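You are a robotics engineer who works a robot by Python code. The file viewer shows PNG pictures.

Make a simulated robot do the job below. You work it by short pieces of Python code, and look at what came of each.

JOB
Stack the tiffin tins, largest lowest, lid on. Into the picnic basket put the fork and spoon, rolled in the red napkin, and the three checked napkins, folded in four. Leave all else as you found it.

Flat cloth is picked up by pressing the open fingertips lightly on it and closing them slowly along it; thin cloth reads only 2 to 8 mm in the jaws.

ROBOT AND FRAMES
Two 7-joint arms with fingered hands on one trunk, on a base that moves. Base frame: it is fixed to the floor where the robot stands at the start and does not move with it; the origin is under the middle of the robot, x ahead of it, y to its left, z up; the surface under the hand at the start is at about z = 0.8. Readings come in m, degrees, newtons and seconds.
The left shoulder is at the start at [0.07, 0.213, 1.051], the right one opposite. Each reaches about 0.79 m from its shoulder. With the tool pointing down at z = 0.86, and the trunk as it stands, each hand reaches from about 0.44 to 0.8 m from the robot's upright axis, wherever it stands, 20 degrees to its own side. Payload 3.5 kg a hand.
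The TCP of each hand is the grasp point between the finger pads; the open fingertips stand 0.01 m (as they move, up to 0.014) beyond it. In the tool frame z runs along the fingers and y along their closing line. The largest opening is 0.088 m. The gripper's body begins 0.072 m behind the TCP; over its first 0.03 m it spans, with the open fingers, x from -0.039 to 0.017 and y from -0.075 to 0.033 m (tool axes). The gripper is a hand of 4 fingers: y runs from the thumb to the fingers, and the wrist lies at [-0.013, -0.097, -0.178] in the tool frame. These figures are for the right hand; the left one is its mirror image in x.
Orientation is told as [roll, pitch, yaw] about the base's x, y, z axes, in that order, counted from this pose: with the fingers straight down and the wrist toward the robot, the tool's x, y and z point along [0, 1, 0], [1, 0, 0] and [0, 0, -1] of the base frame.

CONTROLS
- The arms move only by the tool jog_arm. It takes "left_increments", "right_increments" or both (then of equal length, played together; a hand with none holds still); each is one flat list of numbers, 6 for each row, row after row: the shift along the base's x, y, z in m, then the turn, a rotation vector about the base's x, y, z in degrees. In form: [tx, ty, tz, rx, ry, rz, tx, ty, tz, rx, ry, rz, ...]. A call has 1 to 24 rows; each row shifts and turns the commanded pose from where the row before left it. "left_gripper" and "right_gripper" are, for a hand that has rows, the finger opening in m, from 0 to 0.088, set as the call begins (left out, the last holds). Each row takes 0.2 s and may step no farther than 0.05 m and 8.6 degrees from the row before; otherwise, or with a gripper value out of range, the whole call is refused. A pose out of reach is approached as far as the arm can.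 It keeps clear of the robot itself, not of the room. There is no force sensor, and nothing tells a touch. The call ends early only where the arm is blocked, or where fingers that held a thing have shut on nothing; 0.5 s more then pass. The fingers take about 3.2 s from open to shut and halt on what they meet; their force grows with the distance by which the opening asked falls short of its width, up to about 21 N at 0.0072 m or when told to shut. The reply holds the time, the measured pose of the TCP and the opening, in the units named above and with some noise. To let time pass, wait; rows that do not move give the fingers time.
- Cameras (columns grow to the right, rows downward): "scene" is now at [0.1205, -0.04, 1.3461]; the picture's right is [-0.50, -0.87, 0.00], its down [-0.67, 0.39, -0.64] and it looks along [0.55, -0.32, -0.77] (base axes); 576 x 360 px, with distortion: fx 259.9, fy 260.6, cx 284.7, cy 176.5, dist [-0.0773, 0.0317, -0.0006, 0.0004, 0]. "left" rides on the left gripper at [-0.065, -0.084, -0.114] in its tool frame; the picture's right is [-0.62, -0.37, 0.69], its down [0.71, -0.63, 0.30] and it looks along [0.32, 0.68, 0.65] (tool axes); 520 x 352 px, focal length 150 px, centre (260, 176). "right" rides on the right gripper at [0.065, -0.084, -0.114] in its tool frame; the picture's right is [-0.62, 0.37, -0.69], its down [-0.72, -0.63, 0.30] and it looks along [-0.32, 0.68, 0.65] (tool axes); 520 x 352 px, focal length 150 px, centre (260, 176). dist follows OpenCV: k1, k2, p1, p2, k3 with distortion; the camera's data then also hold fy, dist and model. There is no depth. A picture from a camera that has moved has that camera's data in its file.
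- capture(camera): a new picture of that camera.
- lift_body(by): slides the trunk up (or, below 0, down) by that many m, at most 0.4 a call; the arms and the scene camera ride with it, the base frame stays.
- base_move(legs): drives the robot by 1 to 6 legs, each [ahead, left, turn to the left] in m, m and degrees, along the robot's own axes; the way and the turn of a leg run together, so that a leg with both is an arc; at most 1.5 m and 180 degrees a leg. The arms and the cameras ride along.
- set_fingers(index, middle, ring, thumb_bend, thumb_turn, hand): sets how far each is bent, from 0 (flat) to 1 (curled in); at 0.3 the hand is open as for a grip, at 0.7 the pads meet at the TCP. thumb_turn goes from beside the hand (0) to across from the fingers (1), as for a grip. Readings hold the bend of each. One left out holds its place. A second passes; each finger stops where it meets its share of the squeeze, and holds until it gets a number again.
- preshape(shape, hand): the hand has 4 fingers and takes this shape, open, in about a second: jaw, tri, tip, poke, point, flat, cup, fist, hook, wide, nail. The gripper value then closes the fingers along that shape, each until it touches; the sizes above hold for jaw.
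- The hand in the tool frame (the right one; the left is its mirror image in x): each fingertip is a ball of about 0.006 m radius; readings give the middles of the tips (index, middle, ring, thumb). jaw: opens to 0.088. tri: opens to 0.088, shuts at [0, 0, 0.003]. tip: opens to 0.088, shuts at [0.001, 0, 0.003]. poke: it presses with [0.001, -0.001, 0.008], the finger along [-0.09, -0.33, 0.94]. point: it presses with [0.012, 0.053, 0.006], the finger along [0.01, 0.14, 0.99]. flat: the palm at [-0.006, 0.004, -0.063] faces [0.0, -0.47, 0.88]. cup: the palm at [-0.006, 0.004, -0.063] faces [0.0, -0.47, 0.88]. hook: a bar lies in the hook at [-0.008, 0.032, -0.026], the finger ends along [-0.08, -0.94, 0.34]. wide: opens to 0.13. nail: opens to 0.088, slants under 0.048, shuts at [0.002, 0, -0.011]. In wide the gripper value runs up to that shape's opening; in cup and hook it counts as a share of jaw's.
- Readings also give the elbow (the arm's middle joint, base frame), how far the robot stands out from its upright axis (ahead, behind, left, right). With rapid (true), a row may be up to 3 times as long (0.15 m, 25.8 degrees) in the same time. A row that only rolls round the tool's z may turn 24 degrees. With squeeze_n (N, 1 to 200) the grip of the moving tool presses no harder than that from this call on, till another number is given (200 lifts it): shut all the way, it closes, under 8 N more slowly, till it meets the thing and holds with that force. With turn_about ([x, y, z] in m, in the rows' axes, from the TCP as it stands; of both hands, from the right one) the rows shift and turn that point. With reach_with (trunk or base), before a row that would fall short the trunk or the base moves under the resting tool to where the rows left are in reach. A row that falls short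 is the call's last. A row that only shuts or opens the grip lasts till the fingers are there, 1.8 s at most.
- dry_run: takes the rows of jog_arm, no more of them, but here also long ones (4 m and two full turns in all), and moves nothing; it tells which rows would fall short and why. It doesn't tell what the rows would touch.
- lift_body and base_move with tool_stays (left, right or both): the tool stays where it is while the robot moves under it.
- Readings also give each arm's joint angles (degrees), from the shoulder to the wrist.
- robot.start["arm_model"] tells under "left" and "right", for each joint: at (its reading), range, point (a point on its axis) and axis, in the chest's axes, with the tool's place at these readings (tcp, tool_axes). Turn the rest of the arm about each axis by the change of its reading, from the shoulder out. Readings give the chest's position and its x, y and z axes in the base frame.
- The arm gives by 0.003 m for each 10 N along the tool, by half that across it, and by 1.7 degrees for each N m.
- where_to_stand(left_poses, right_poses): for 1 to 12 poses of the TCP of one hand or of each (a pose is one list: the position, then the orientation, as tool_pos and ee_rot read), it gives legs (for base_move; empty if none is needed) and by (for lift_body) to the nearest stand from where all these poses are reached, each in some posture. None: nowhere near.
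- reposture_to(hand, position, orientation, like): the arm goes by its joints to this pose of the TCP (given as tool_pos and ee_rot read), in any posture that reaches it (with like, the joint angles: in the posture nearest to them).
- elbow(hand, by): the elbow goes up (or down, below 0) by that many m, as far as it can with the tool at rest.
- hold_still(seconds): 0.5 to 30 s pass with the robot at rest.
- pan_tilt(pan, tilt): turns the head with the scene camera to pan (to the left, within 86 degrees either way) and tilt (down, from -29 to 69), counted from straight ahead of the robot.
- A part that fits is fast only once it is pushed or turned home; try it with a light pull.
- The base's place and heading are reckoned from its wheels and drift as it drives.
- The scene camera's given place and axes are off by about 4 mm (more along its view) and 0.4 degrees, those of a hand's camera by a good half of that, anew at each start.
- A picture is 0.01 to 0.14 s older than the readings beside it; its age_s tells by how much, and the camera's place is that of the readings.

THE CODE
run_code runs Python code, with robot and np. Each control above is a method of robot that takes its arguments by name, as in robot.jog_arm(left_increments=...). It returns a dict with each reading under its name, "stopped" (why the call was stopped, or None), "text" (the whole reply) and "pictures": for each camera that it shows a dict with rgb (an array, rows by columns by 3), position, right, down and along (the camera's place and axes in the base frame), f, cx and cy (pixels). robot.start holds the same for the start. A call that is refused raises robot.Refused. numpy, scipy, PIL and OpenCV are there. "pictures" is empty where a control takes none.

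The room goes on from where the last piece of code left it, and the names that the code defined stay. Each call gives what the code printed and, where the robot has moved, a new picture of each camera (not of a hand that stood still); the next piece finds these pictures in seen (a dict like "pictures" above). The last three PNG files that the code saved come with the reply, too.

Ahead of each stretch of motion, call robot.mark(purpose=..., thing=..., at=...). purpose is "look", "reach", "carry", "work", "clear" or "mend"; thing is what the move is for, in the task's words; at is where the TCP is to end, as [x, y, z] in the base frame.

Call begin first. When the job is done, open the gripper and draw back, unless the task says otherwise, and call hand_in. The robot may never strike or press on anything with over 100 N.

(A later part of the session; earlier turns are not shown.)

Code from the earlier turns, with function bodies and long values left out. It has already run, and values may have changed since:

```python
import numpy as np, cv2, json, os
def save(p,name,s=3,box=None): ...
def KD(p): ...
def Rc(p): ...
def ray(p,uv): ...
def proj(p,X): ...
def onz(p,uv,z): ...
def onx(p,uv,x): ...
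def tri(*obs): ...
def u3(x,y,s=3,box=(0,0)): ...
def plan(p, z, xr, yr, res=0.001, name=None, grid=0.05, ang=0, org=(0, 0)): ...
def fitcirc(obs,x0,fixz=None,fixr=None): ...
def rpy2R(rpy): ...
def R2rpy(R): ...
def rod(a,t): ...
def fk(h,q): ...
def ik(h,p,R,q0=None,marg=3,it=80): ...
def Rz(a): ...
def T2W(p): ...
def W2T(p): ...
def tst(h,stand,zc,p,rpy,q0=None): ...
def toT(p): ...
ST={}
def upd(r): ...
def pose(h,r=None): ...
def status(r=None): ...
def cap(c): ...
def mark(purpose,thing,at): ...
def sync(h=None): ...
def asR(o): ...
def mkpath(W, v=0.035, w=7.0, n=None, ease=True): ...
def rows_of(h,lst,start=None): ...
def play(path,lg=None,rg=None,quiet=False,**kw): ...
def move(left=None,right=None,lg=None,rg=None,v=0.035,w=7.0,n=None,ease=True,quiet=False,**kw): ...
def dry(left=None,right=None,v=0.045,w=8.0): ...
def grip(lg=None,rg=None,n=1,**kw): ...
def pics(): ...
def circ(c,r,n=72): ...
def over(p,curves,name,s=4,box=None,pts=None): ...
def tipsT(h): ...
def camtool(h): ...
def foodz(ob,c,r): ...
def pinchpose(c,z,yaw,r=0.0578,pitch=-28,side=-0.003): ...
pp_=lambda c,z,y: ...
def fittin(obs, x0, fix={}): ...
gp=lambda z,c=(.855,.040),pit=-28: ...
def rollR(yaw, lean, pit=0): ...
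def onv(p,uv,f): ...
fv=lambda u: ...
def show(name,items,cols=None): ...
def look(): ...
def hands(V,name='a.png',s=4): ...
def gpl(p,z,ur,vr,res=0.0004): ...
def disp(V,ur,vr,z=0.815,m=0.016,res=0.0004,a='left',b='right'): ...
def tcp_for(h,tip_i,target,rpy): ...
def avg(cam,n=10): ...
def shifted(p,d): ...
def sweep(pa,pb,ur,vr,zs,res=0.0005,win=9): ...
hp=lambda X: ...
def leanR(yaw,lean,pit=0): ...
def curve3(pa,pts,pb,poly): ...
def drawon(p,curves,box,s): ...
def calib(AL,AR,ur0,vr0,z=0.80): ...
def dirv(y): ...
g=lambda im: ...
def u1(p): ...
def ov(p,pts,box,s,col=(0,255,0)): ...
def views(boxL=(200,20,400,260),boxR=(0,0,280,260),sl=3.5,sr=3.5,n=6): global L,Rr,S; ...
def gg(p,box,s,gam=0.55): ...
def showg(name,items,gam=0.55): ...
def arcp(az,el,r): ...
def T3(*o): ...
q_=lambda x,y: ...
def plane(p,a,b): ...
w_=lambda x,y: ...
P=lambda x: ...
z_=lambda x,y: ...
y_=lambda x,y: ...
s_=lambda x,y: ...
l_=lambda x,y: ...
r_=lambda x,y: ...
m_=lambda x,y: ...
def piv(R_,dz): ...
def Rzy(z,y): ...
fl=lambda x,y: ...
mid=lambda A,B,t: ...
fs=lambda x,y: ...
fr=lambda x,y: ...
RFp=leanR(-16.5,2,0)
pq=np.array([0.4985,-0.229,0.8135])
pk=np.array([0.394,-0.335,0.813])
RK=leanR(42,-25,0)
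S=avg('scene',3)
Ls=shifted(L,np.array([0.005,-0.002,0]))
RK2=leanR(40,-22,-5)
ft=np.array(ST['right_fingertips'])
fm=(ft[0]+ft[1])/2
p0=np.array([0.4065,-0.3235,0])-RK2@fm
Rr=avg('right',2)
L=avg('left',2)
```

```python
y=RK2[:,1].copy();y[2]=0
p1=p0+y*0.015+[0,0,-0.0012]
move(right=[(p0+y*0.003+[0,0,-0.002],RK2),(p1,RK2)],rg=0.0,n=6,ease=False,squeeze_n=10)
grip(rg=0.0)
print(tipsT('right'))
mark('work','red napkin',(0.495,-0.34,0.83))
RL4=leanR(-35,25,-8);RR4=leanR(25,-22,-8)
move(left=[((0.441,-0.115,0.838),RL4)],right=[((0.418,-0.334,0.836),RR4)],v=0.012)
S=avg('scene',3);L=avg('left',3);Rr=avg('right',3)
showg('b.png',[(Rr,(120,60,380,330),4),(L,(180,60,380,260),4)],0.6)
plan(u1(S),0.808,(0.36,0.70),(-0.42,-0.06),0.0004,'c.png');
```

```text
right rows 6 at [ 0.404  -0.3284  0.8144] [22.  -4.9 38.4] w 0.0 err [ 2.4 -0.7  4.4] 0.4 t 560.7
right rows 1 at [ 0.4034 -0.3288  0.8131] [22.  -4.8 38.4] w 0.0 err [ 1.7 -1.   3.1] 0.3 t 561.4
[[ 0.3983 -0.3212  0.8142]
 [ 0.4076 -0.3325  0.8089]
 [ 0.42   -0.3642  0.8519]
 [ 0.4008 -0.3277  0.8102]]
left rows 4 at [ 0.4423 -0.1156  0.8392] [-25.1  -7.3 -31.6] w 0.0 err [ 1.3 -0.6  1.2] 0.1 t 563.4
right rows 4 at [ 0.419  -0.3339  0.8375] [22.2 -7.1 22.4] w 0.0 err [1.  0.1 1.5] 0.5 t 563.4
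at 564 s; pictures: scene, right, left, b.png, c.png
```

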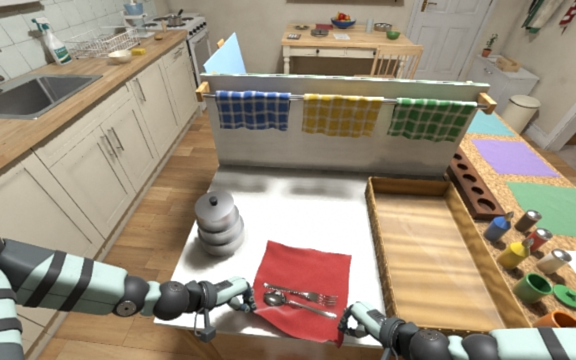

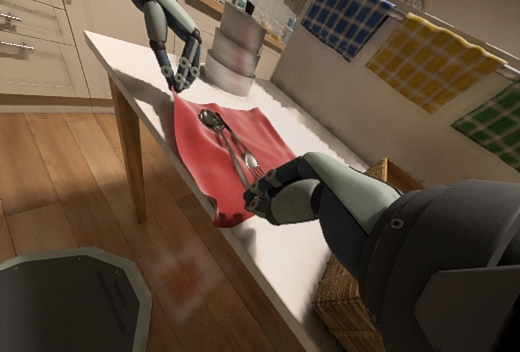

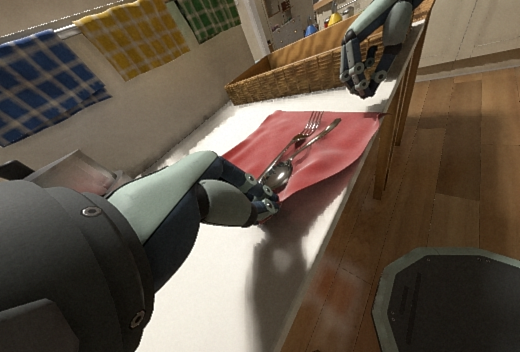

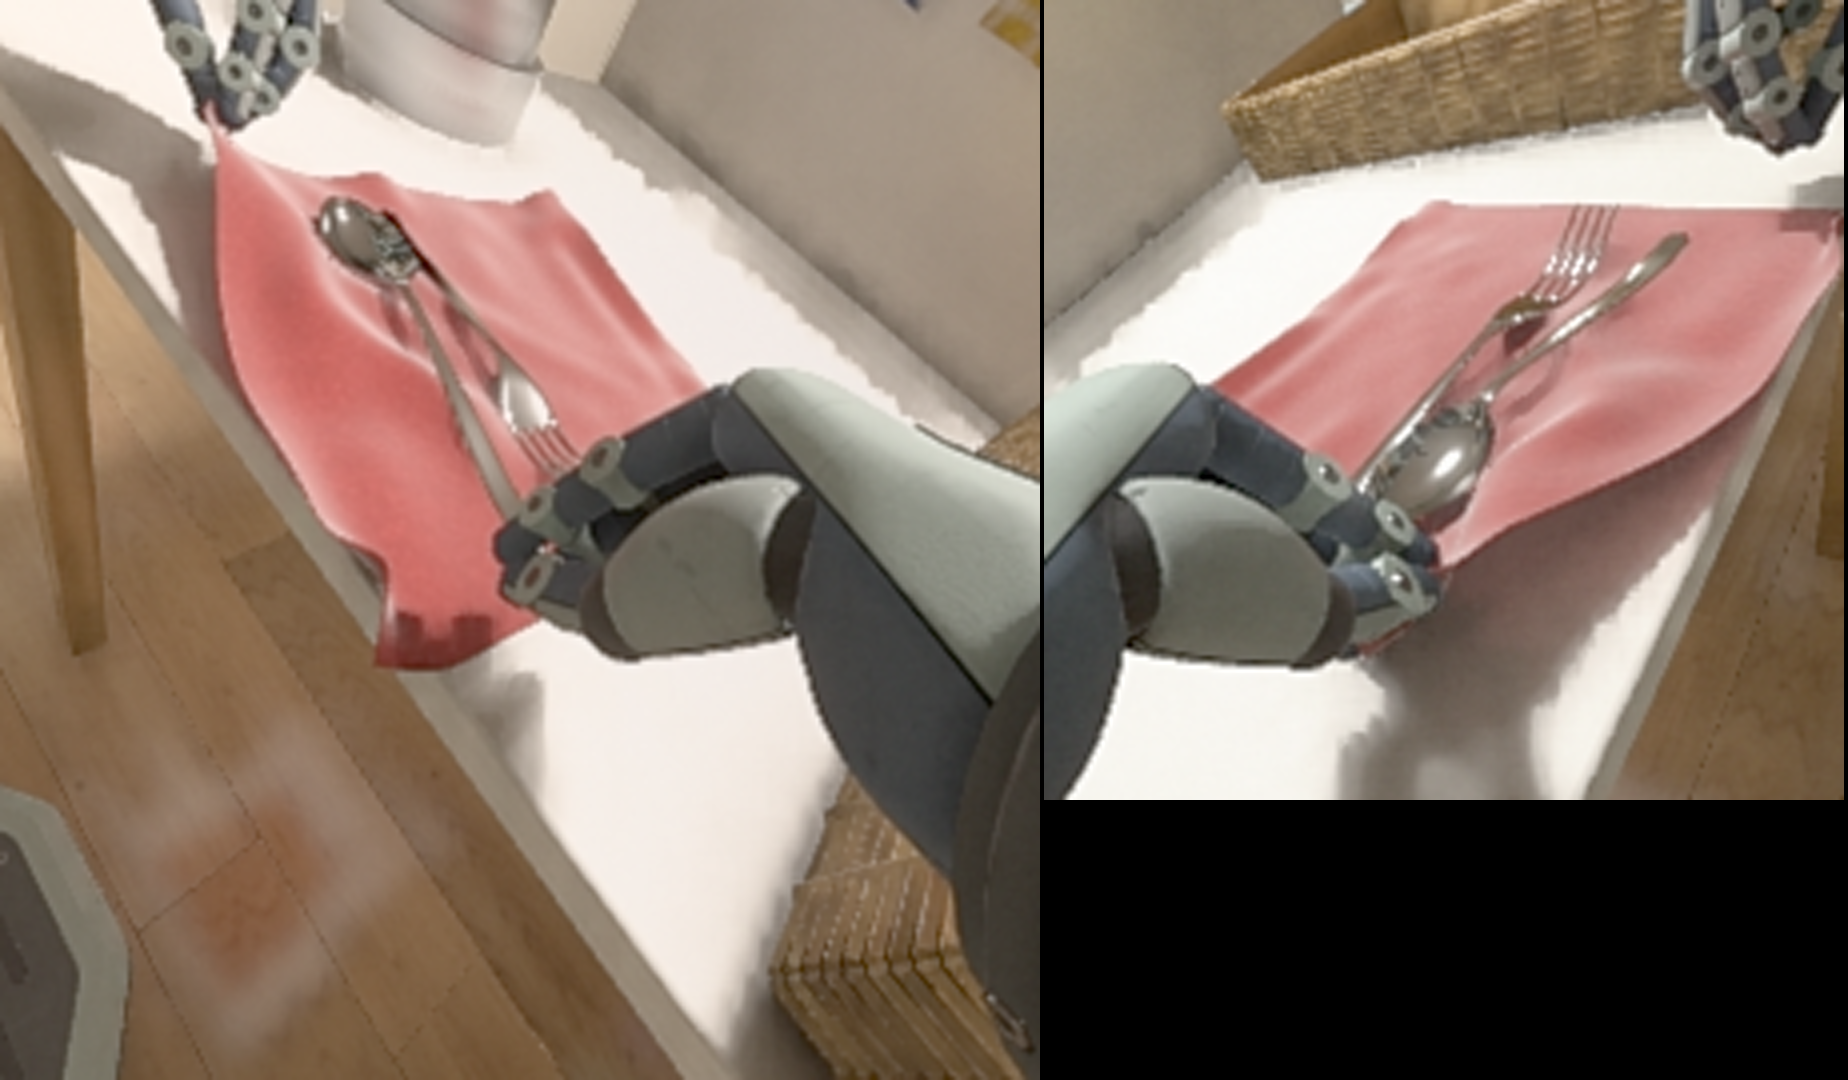

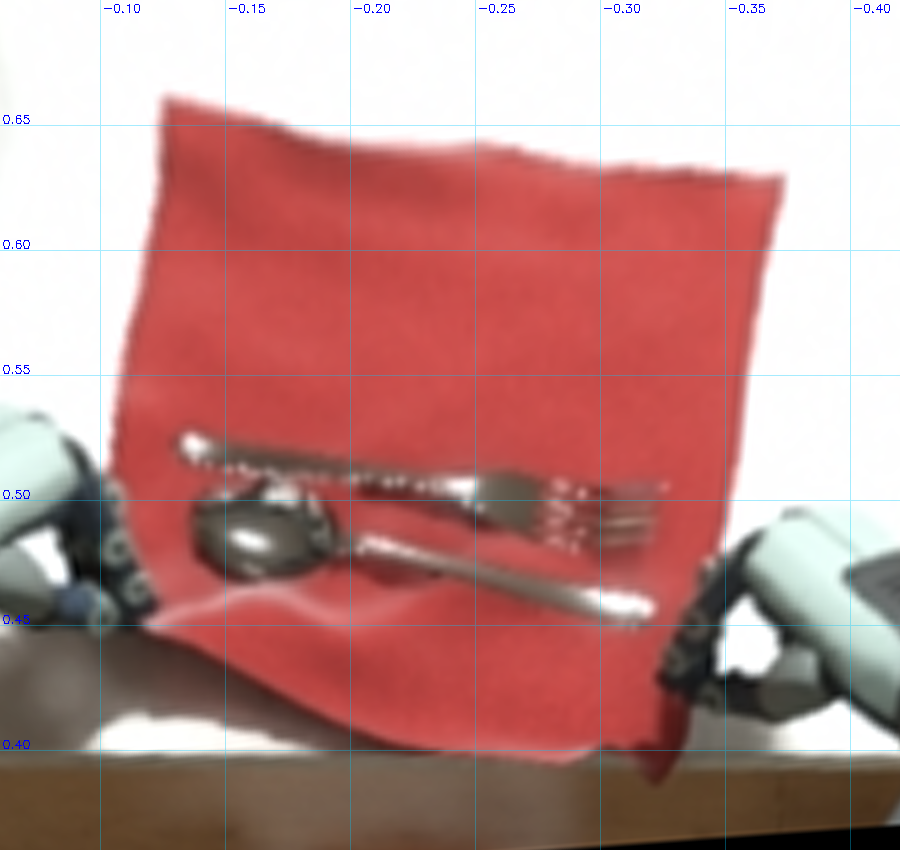

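```python
showg('b.png',[(Rr,(190,175,270,245),11),(L,(350,85,410,145),13)],0.6)
showg('a.png',[(S,(315,315,365,355),20)],0.6)
```

```text
at 564 s; pictures: b.png, a.png
```

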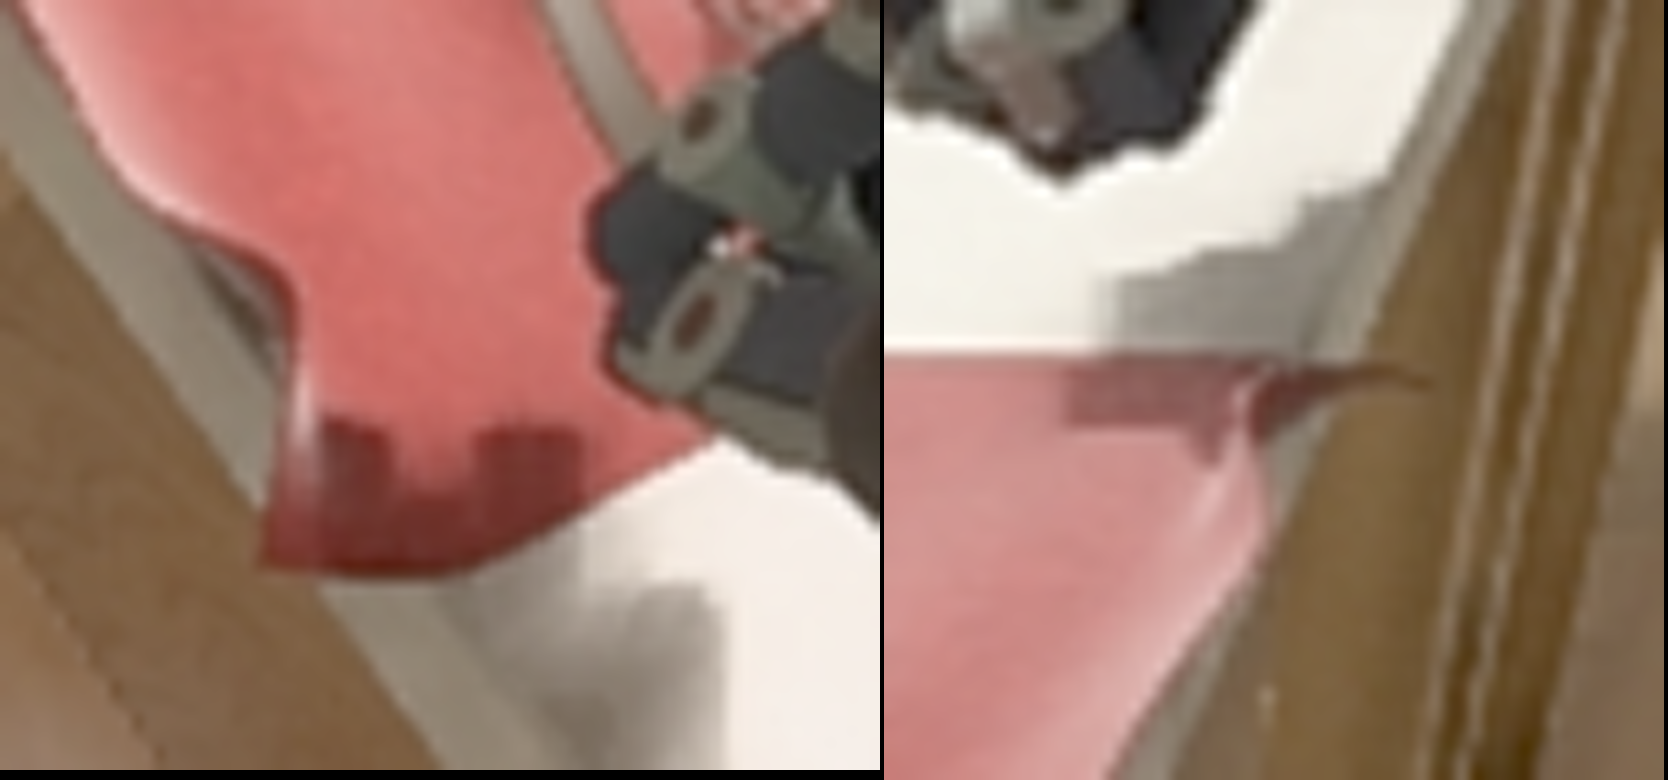

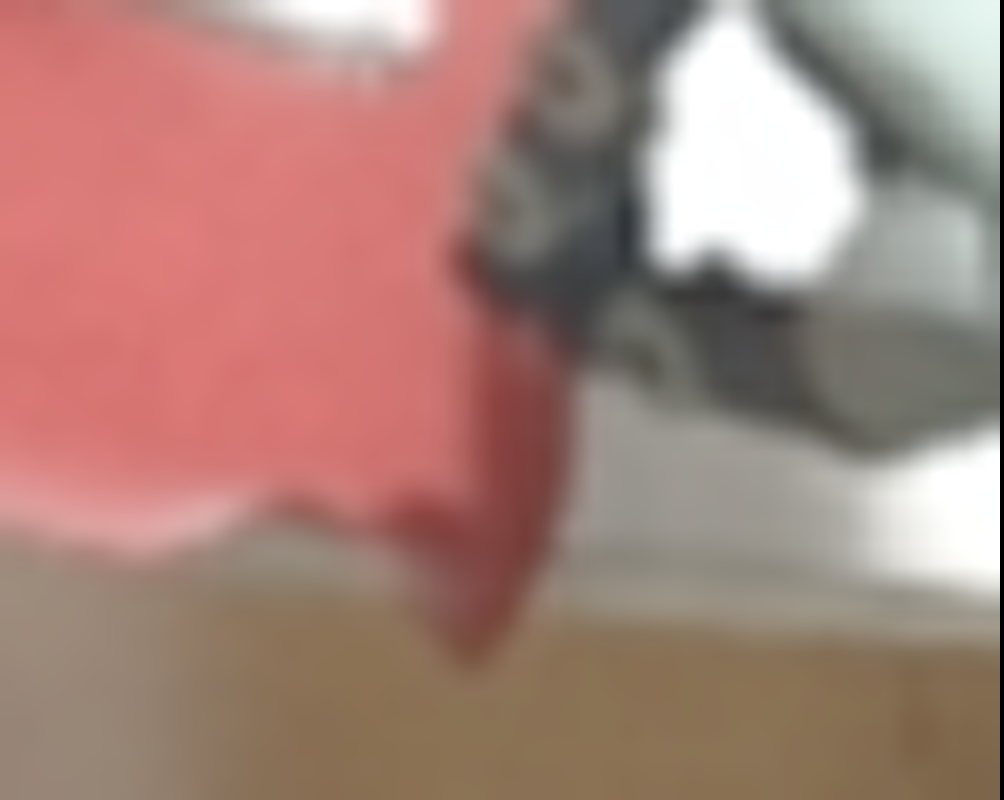

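```python
Ls=shifted(L,np.array([0.003,-0.002,0]))
cr=(190+258/11,175+567/11)
print(T3((Rr,cr),(S,(315+472/20,315+678/20))),T3((Rr,cr),(Ls,(350+(1445-884)/13,85+385/13))))
fr=lambda x,y:(190+x/11-.5,175+y/11-.5); fs=lambda x,y:(315+x/20-.5,315+y/20-.5)
print('near hem');curve3(S,[fs(*q) for q in [(420,590),(370,535),(290,505),(220,525),(140,560)]],Rr,[fr(*q) for q in [(258,567),(282,440),(295,320),(270,265),(200,230),(130,195),(60,80)]])
print('right hem');curve3(S,[fs(*q) for q in [(520,600),(560,500),(575,400)]],Rr,[fr(*q) for q in [(258,567),(400,578),(480,565),(600,500),(720,440)]])
```

```text
(array([ 0.3868, -0.3232,  0.8049]), [0.0011, 0.0011]) (array([ 0.3822, -0.3239,  0.8074]), [0.0042, 0.0042])
near hem
(335.5, 344.0) (array([ 0.394 , -0.317 ,  0.8064]), [0.0, 0.0])
(333.0, 341.25) (array([ 0.399 , -0.3114,  0.8074]), [0.0, 0.0])
(329.0, 339.75) (array([ 0.413 , -0.3077,  0.7659]), [0.0, 0.0])
(325.5, 340.75) (array([ 0.3965, -0.2933,  0.8161]), [0.0001, 0.0001])
(321.5, 342.5) (array([ 0.3893, -0.283 ,  0.8266]), [0.0001, 0.0001])
right hem
(340.5, 344.5) (array([ 0.3943, -0.3287,  0.8046]), [0.0, 0.0])
(342.5, 339.5) (array([ 0.406 , -0.3345,  0.8016]), [0.0, 0.0])
(343.25, 334.5) (array([ 0.4165, -0.3368,  0.8032]), [0.0001, 0.0001])
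at 564 s; pictures: none, as the robot has not moved
```

```python
jaw=lambda w:np.array([[0.005,w/2+0.006,0.003],[-0.009,w/2+0.006,0.003],[-0.023,w/2+0.006,0.0],[0,-w/2-0.007,0.003]])
Ra=leanR(15,-15,-20);Rb=leanR(15,-15,-4)
F=np.array([0.410,-0.3165,0.8085])
def tcpF(F,R,w):
    t=jaw(w);m=(t[0]*0.65+t[1]*0.35);p=F-R@m;p[2]=F[2]-((t[:3]@R.T)[:,2]).min();return p
pa=tcpF(F,Ra,0.034);pb=tcpF(F,Rb,0.0)
print(pa,(jaw(0.034)@Ra.T+pa).round(4));print(pb,(jaw(0)@Rb.T+pb).round(4))
dry(right=[(pa+[0,0,0.02],Ra),(pa,Ra),(pb,Rb)])
```

```text
[ 0.3878 -0.3212  0.8069] [[ 0.4088 -0.3119  0.813 ]
 [ 0.4123 -0.325   0.8094]
 [ 0.415  -0.339   0.8085]
 [ 0.3663 -0.324   0.7962]]
[ 0.4042 -0.3188  0.814 ] [[ 0.4088 -0.3119  0.8129]
 [ 0.4123 -0.325   0.8092]
 [ 0.4158 -0.3389  0.8085]
 [ 0.3974 -0.3197  0.8107]]
every row is in reach
right fingertips at the last pose, as now bent (base frame): [[0.345, -0.377, 0.815], [0.345, -0.393, 0.811], [0.337, -0.42, 0.859], [0.34, -0.386, 0.814]]
at 565 s; pictures: scene
```

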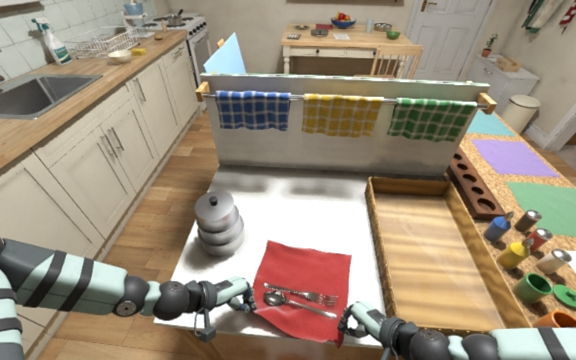

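```python
Ra=leanR(12,-14,-28);Rm=leanR(12,-14,-24);Rb=leanR(12,-14,-8)
er=np.array([0.0012,-0.0005,0.002])
F=np.array([0.4095,-0.3175,0.8083])
pa=tcpF(F,Ra,0.03)-er;pm=tcpF(F,Rm,0.013)-er;pb=tcpF(F,Rb,0.0)-er
for p_,R_,w_ in[(pa,Ra,0.03),(pm,Rm,0.013),(pb,Rb,0)]: print((jaw(w_)@R_.T+p_+er).round(4)[[0,3]])
r=dry(right=[(pa+[-0.003,0,0.022],Ra),(pa,Ra),(pm,Rm),(pb,Rb)])
```

```text
[[ 0.4085 -0.3128  0.8125]
 [ 0.3714 -0.3207  0.7917]]
[[ 0.4085 -0.3128  0.8124]
 [ 0.3858 -0.32    0.8009]]
[[ 0.4085 -0.3128  0.8122]
 [ 0.3968 -0.3198  0.8092]]
every row is in reach
right fingertips at the last pose, as now bent (base frame): [[0.344, -0.377, 0.812], [0.343, -0.393, 0.808], [0.33, -0.418, 0.856], [0.338, -0.385, 0.811]]
at 565 s; pictures: scene
```

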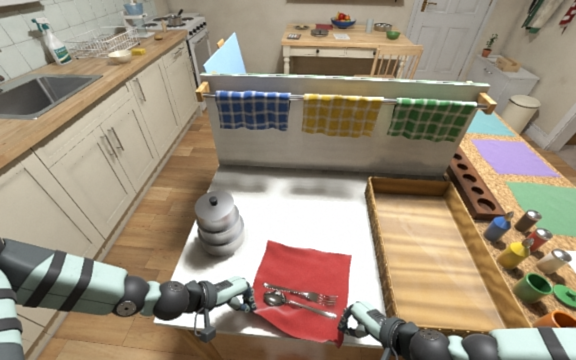

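```python
mark('mend','red napkin corner',pb)
upd(robot.preshape(shape='jaw',hand='right'))
move(right=[(pa+[-0.003,0,0.024],Ra),(pa+[-0.001,0,0.008],Ra),(pa,Ra)],rg=0.03,n=11)
print(tipsT('right'))
Rr=avg('right',2);L=avg('left',2)
showg('b.png',[(Rr,(205,160,305,260),9),(L,(345,80,415,150),13)],0.6)
```

```text
right rows 11 at [ 0.3893 -0.3199  0.8039] [ 15.7 -27.    4.9] w 0.0311 err [ 0.9 -0.4  1.6] 0.2 t 568.1
[[ 0.4079 -0.3131  0.8113]
 [ 0.4107 -0.3266  0.8092]
 [ 0.4129 -0.3406  0.8077]
 [ 0.3714 -0.3205  0.7927]]
at 568 s; pictures: scene, right, b.png
```

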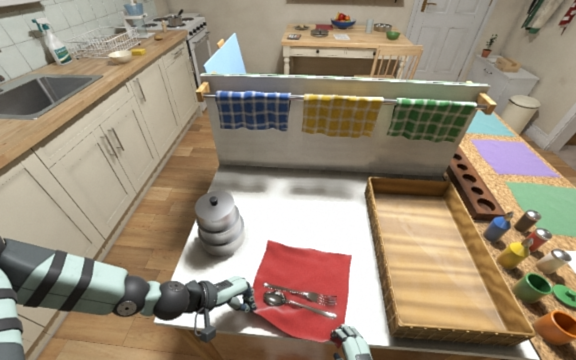

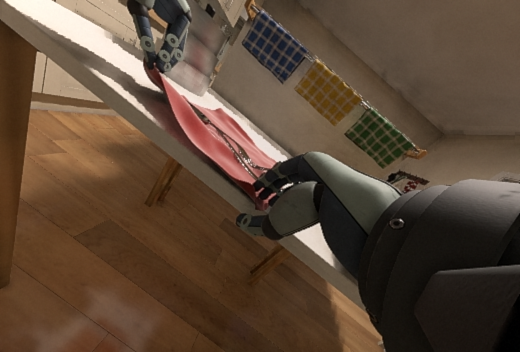

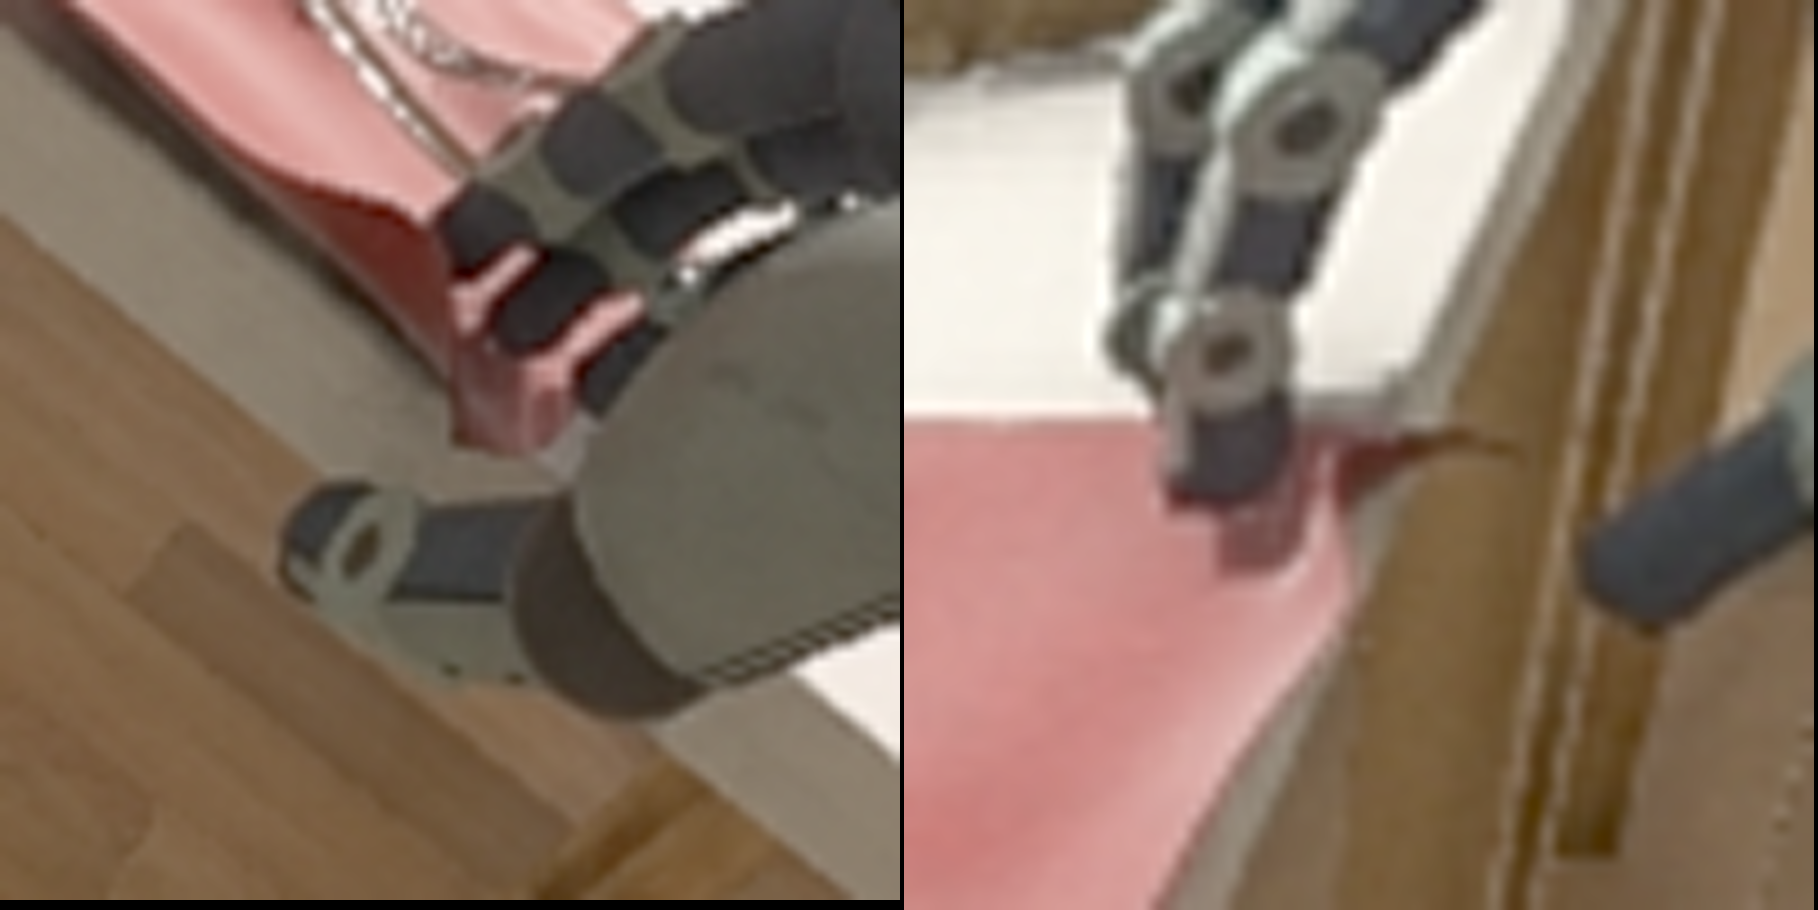

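```python
dv=np.array([0,-0.002,0])
move(right=[(pm+dv,Rm)],rg=0.013,n=3,ease=False,squeeze_n=10)
R1=avg('right',2);L1=avg('left',2)
move(right=[(pb+dv,Rb)],rg=0.0,n=3,ease=False)
grip(rg=0.0)
print(tipsT('right'))
Rr=avg('right',2);L=avg('left',2)
showg('a.png',[(R1,(215,170,295,240),11),(L1,(345,80,415,150),11)],0.6)
showg('b.png',[(Rr,(215,170,295,240),11),(L,(345,80,415,150),11)],0.6)
```

```text
right rows 3 at [ 0.3969 -0.3219  0.8083] [ 15.3 -23.4   5.9] w 0.0164 err [ 1.  -0.7  1.4] 0.2 t 569.3
right rows 3 at [ 0.4048 -0.3222  0.8135] [14.  -7.7  9.8] w 0.0 err [ 2.5 -1.3  2.4] 0.3 t 570.4
right rows 1 at [ 0.4037 -0.3214  0.8134] [14.1 -7.7 10. ] w 0.0 err [ 1.5 -0.5  2.3] 0.1 t 571.0
[[ 0.4063 -0.3147  0.8107]
 [ 0.4086 -0.3297  0.808 ]
 [ 0.4062 -0.3434  0.8073]
 [ 0.3984 -0.322   0.808 ]]
at 571 s; pictures: scene, right, a.png, b.png
```

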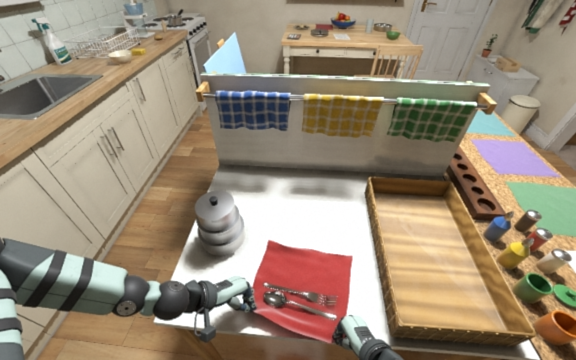

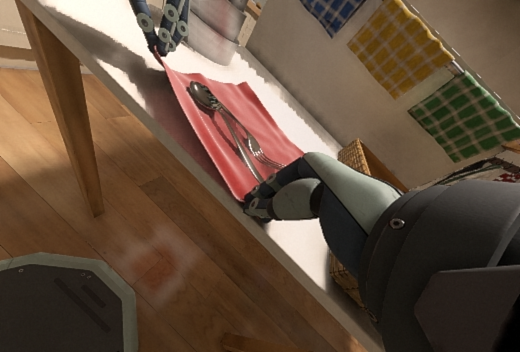

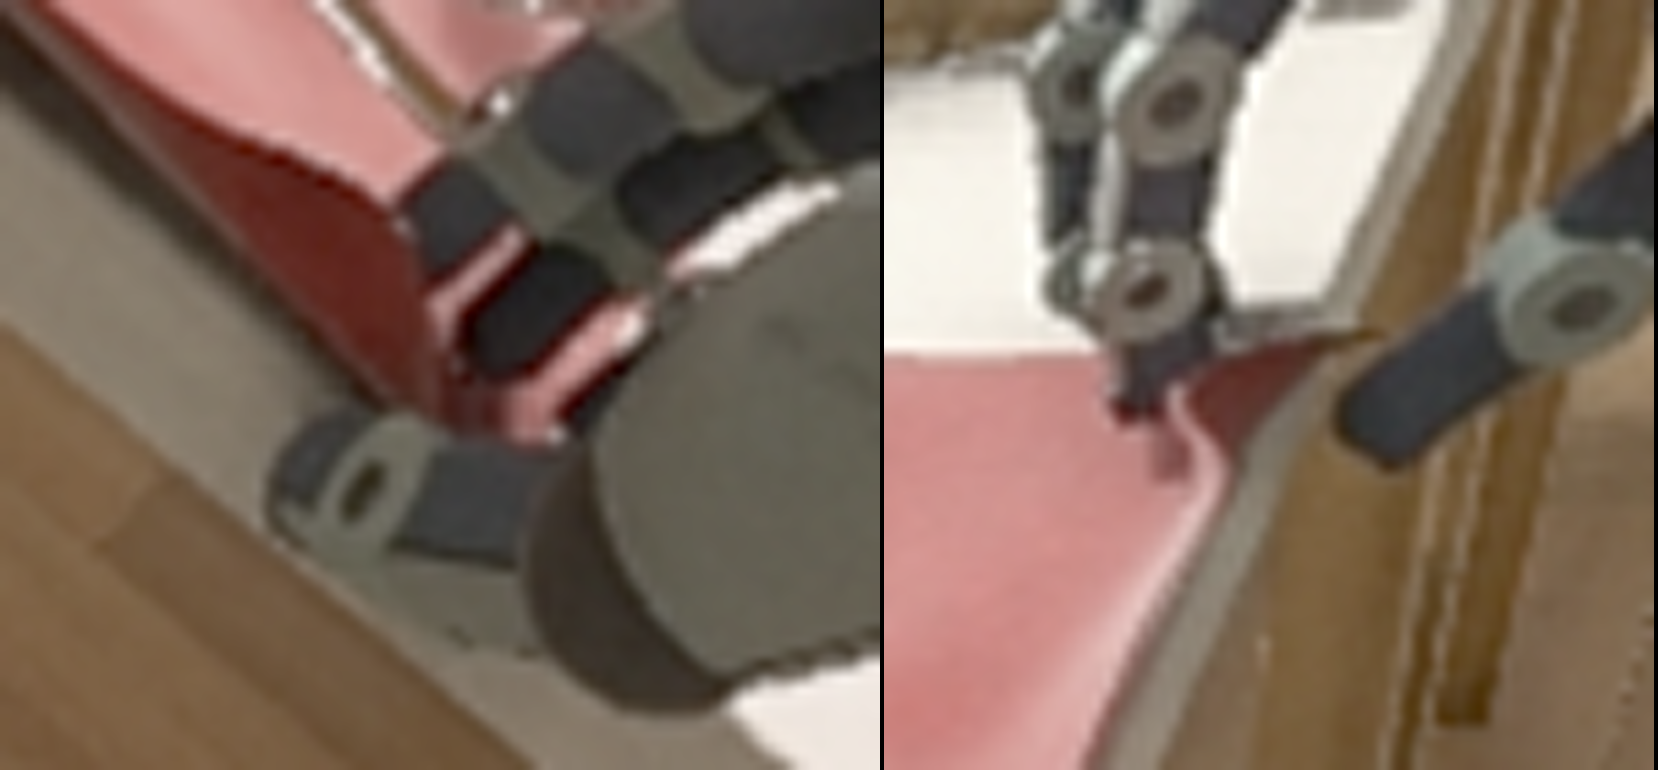

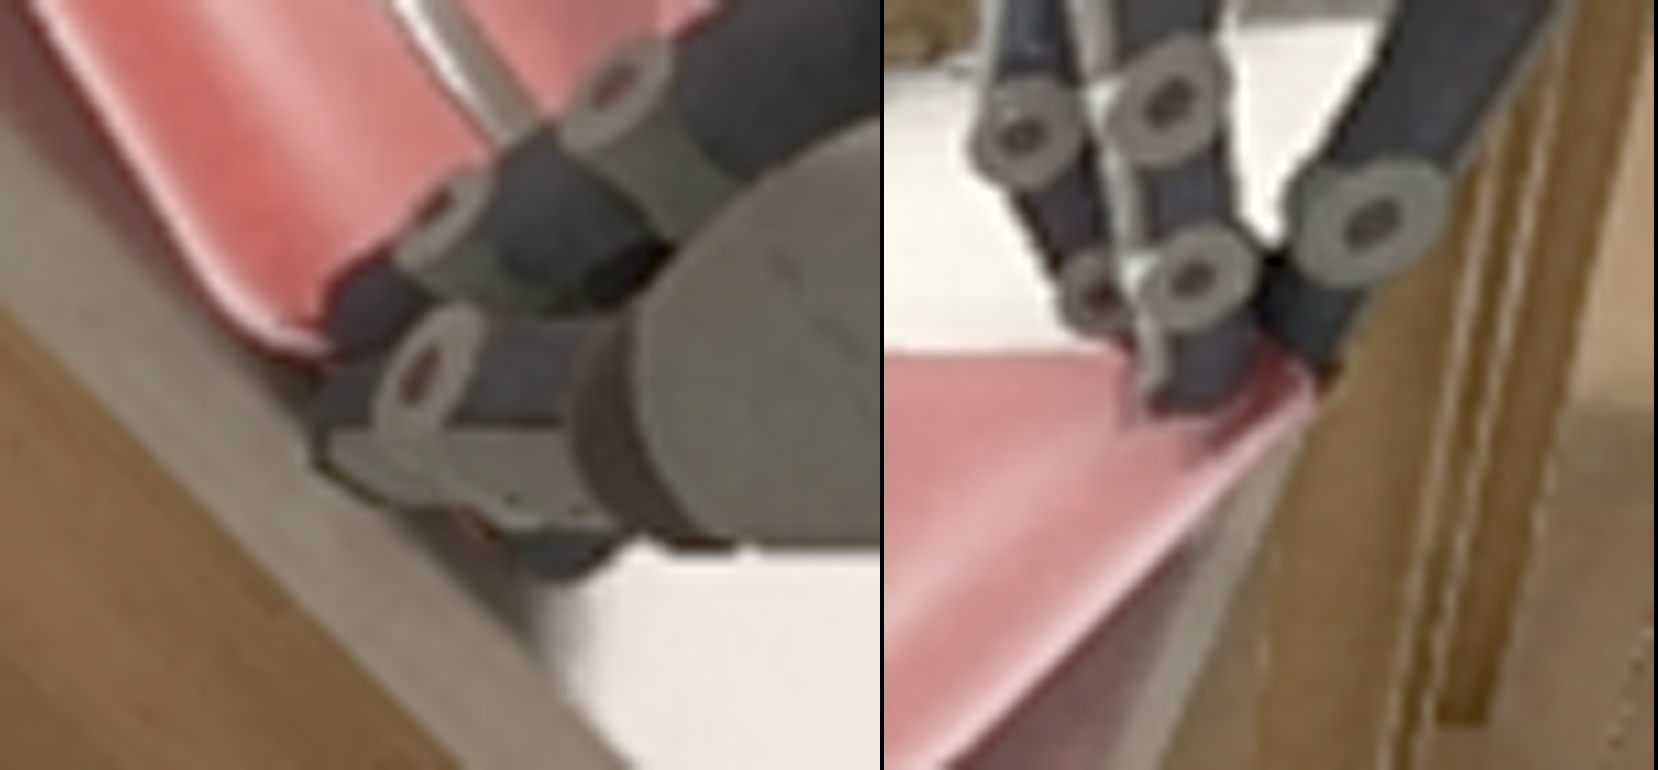

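```python
mark('work','red napkin',(0.508,-0.331,0.838))
wl=[((0.452,-0.117,0.844),leanR(-30,23,-3)),((0.482,-0.119,0.851),leanR(-24,22,6)),((0.508,-0.121,0.845),leanR(-18,20,14))]
wr=[((0.420,-0.323,0.836),leanR(9,-16,-3)),((0.453,-0.326,0.850),leanR(5,-18,6)),((0.485,-0.329,0.846),leanR(2,-20,14))]
dry(left=wl+[((0.528,-0.123,0.833),leanR(-15,20,22))],right=wr+[((0.508,-0.331,0.838),leanR(0,-20,22))])
move(left=wl,right=wr,v=0.014)
S=avg('scene',3);L=avg('left',3);Rr=avg('right',3)
showg('b.png',[(Rr,(100,40,360,300),4),(L,(180,40,400,300),4)],0.6)
plan(u1(S),0.812,(0.36,0.70),(-0.42,-0.06),0.0004,'c.png');
```

```text
every row is in reach
left fingertips at the last pose, as now bent (base frame): [[0.496, -0.222, 0.832], [0.502, -0.208, 0.827], [0.507, -0.196, 0.826], [0.495, -0.215, 0.834]]
right fingertips at the last pose, as now bent (base frame): [[0.445, -0.41, 0.837], [0.441, -0.423, 0.832], [0.437, -0.438, 0.832], [0.435, -0.416, 0.838]]
left rows 9 at [ 0.5092 -0.1232  0.8461] [-20.4  13.1 -22.6] w 0.0 err [ 1.2 -2.2  1.1] 0.3 t 573.3
right rows 9 at [ 0.4859 -0.3288  0.8478] [20.7 12.9  7. ] w 0.0 err [0.9 0.2 1.8] 0.3 t 573.3
at 573 s; pictures: scene, right, left, b.png, c.png
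```

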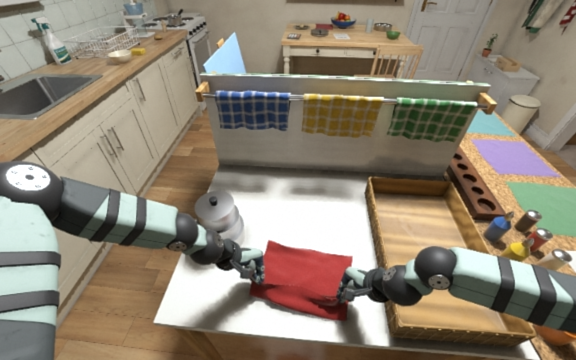

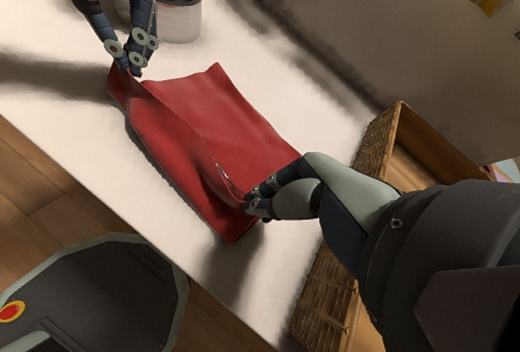

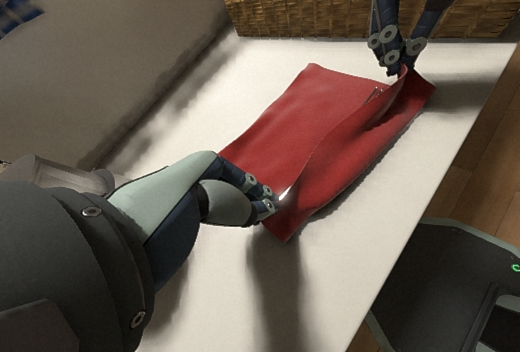

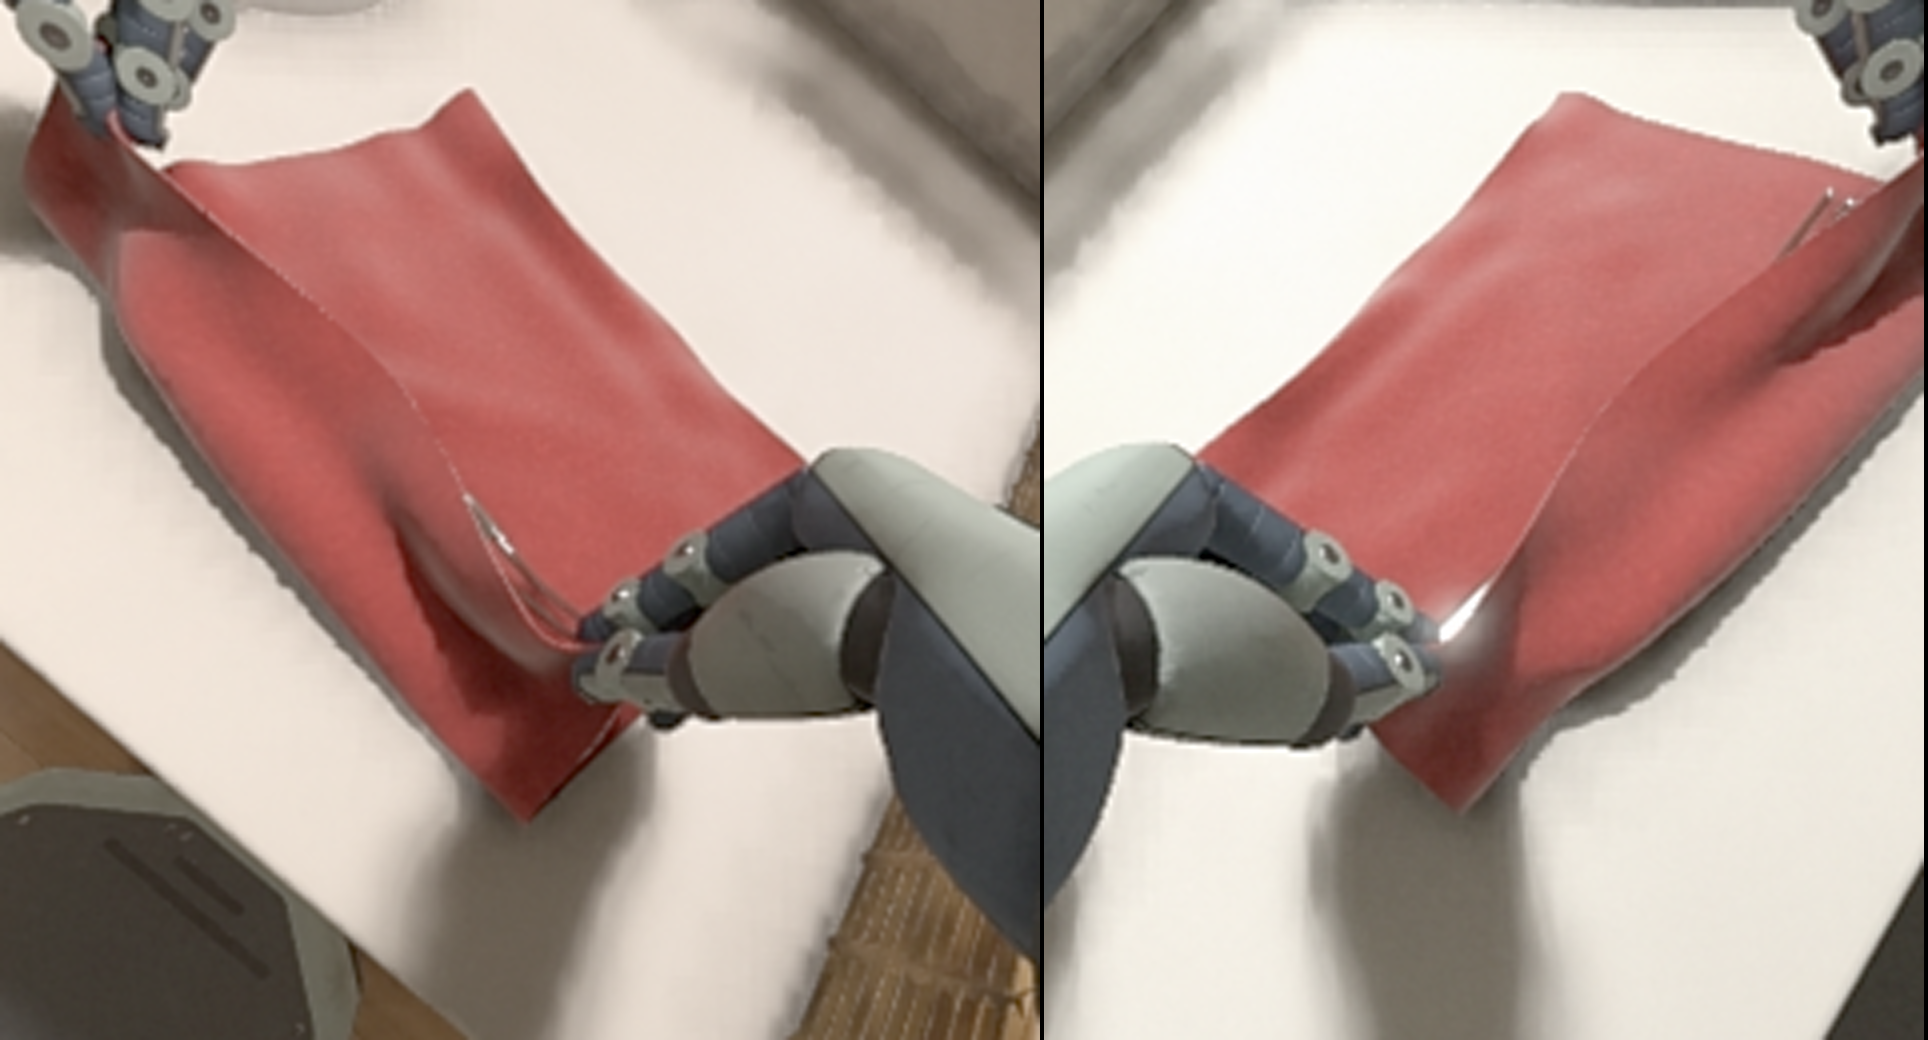

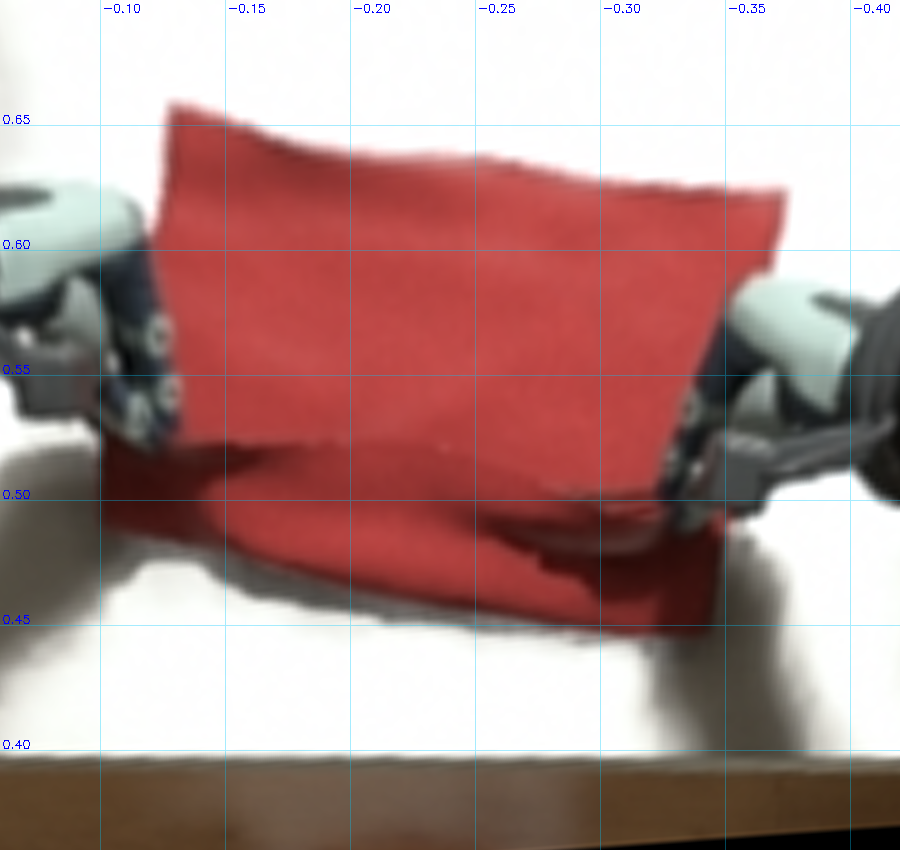

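```python
wl=[((0.533,-0.117,0.826),leanR(-15,20,22))]
wr=[((0.514,-0.340,0.828),leanR(0,-20,22))]
move(left=wl,right=wr,v=0.010)
S=avg('scene',3);L=avg('left',3);Rr=avg('right',3)
showg('b.png',[(Rr,(100,40,360,300),4),(L,(180,40,400,300),4)],0.6)
plan(u1(S),0.812,(0.36,0.70),(-0.42,-0.06),0.0004,'c.png');
```

```text
left rows 5 at [ 0.5346 -0.1175  0.826 ] [-21.5  20.7 -22.7] w 0.0 err [ 1.6 -0.5 -0. ] 0.2 t 579.0
right rows 5 at [ 0.5151 -0.3401  0.8291] [21.7 20.5  7.7] w 0.0 err [ 1.1 -0.1  1.1] 0.4 t 579.0
at 579 s; pictures: scene, right, left, b.png, c.png
```

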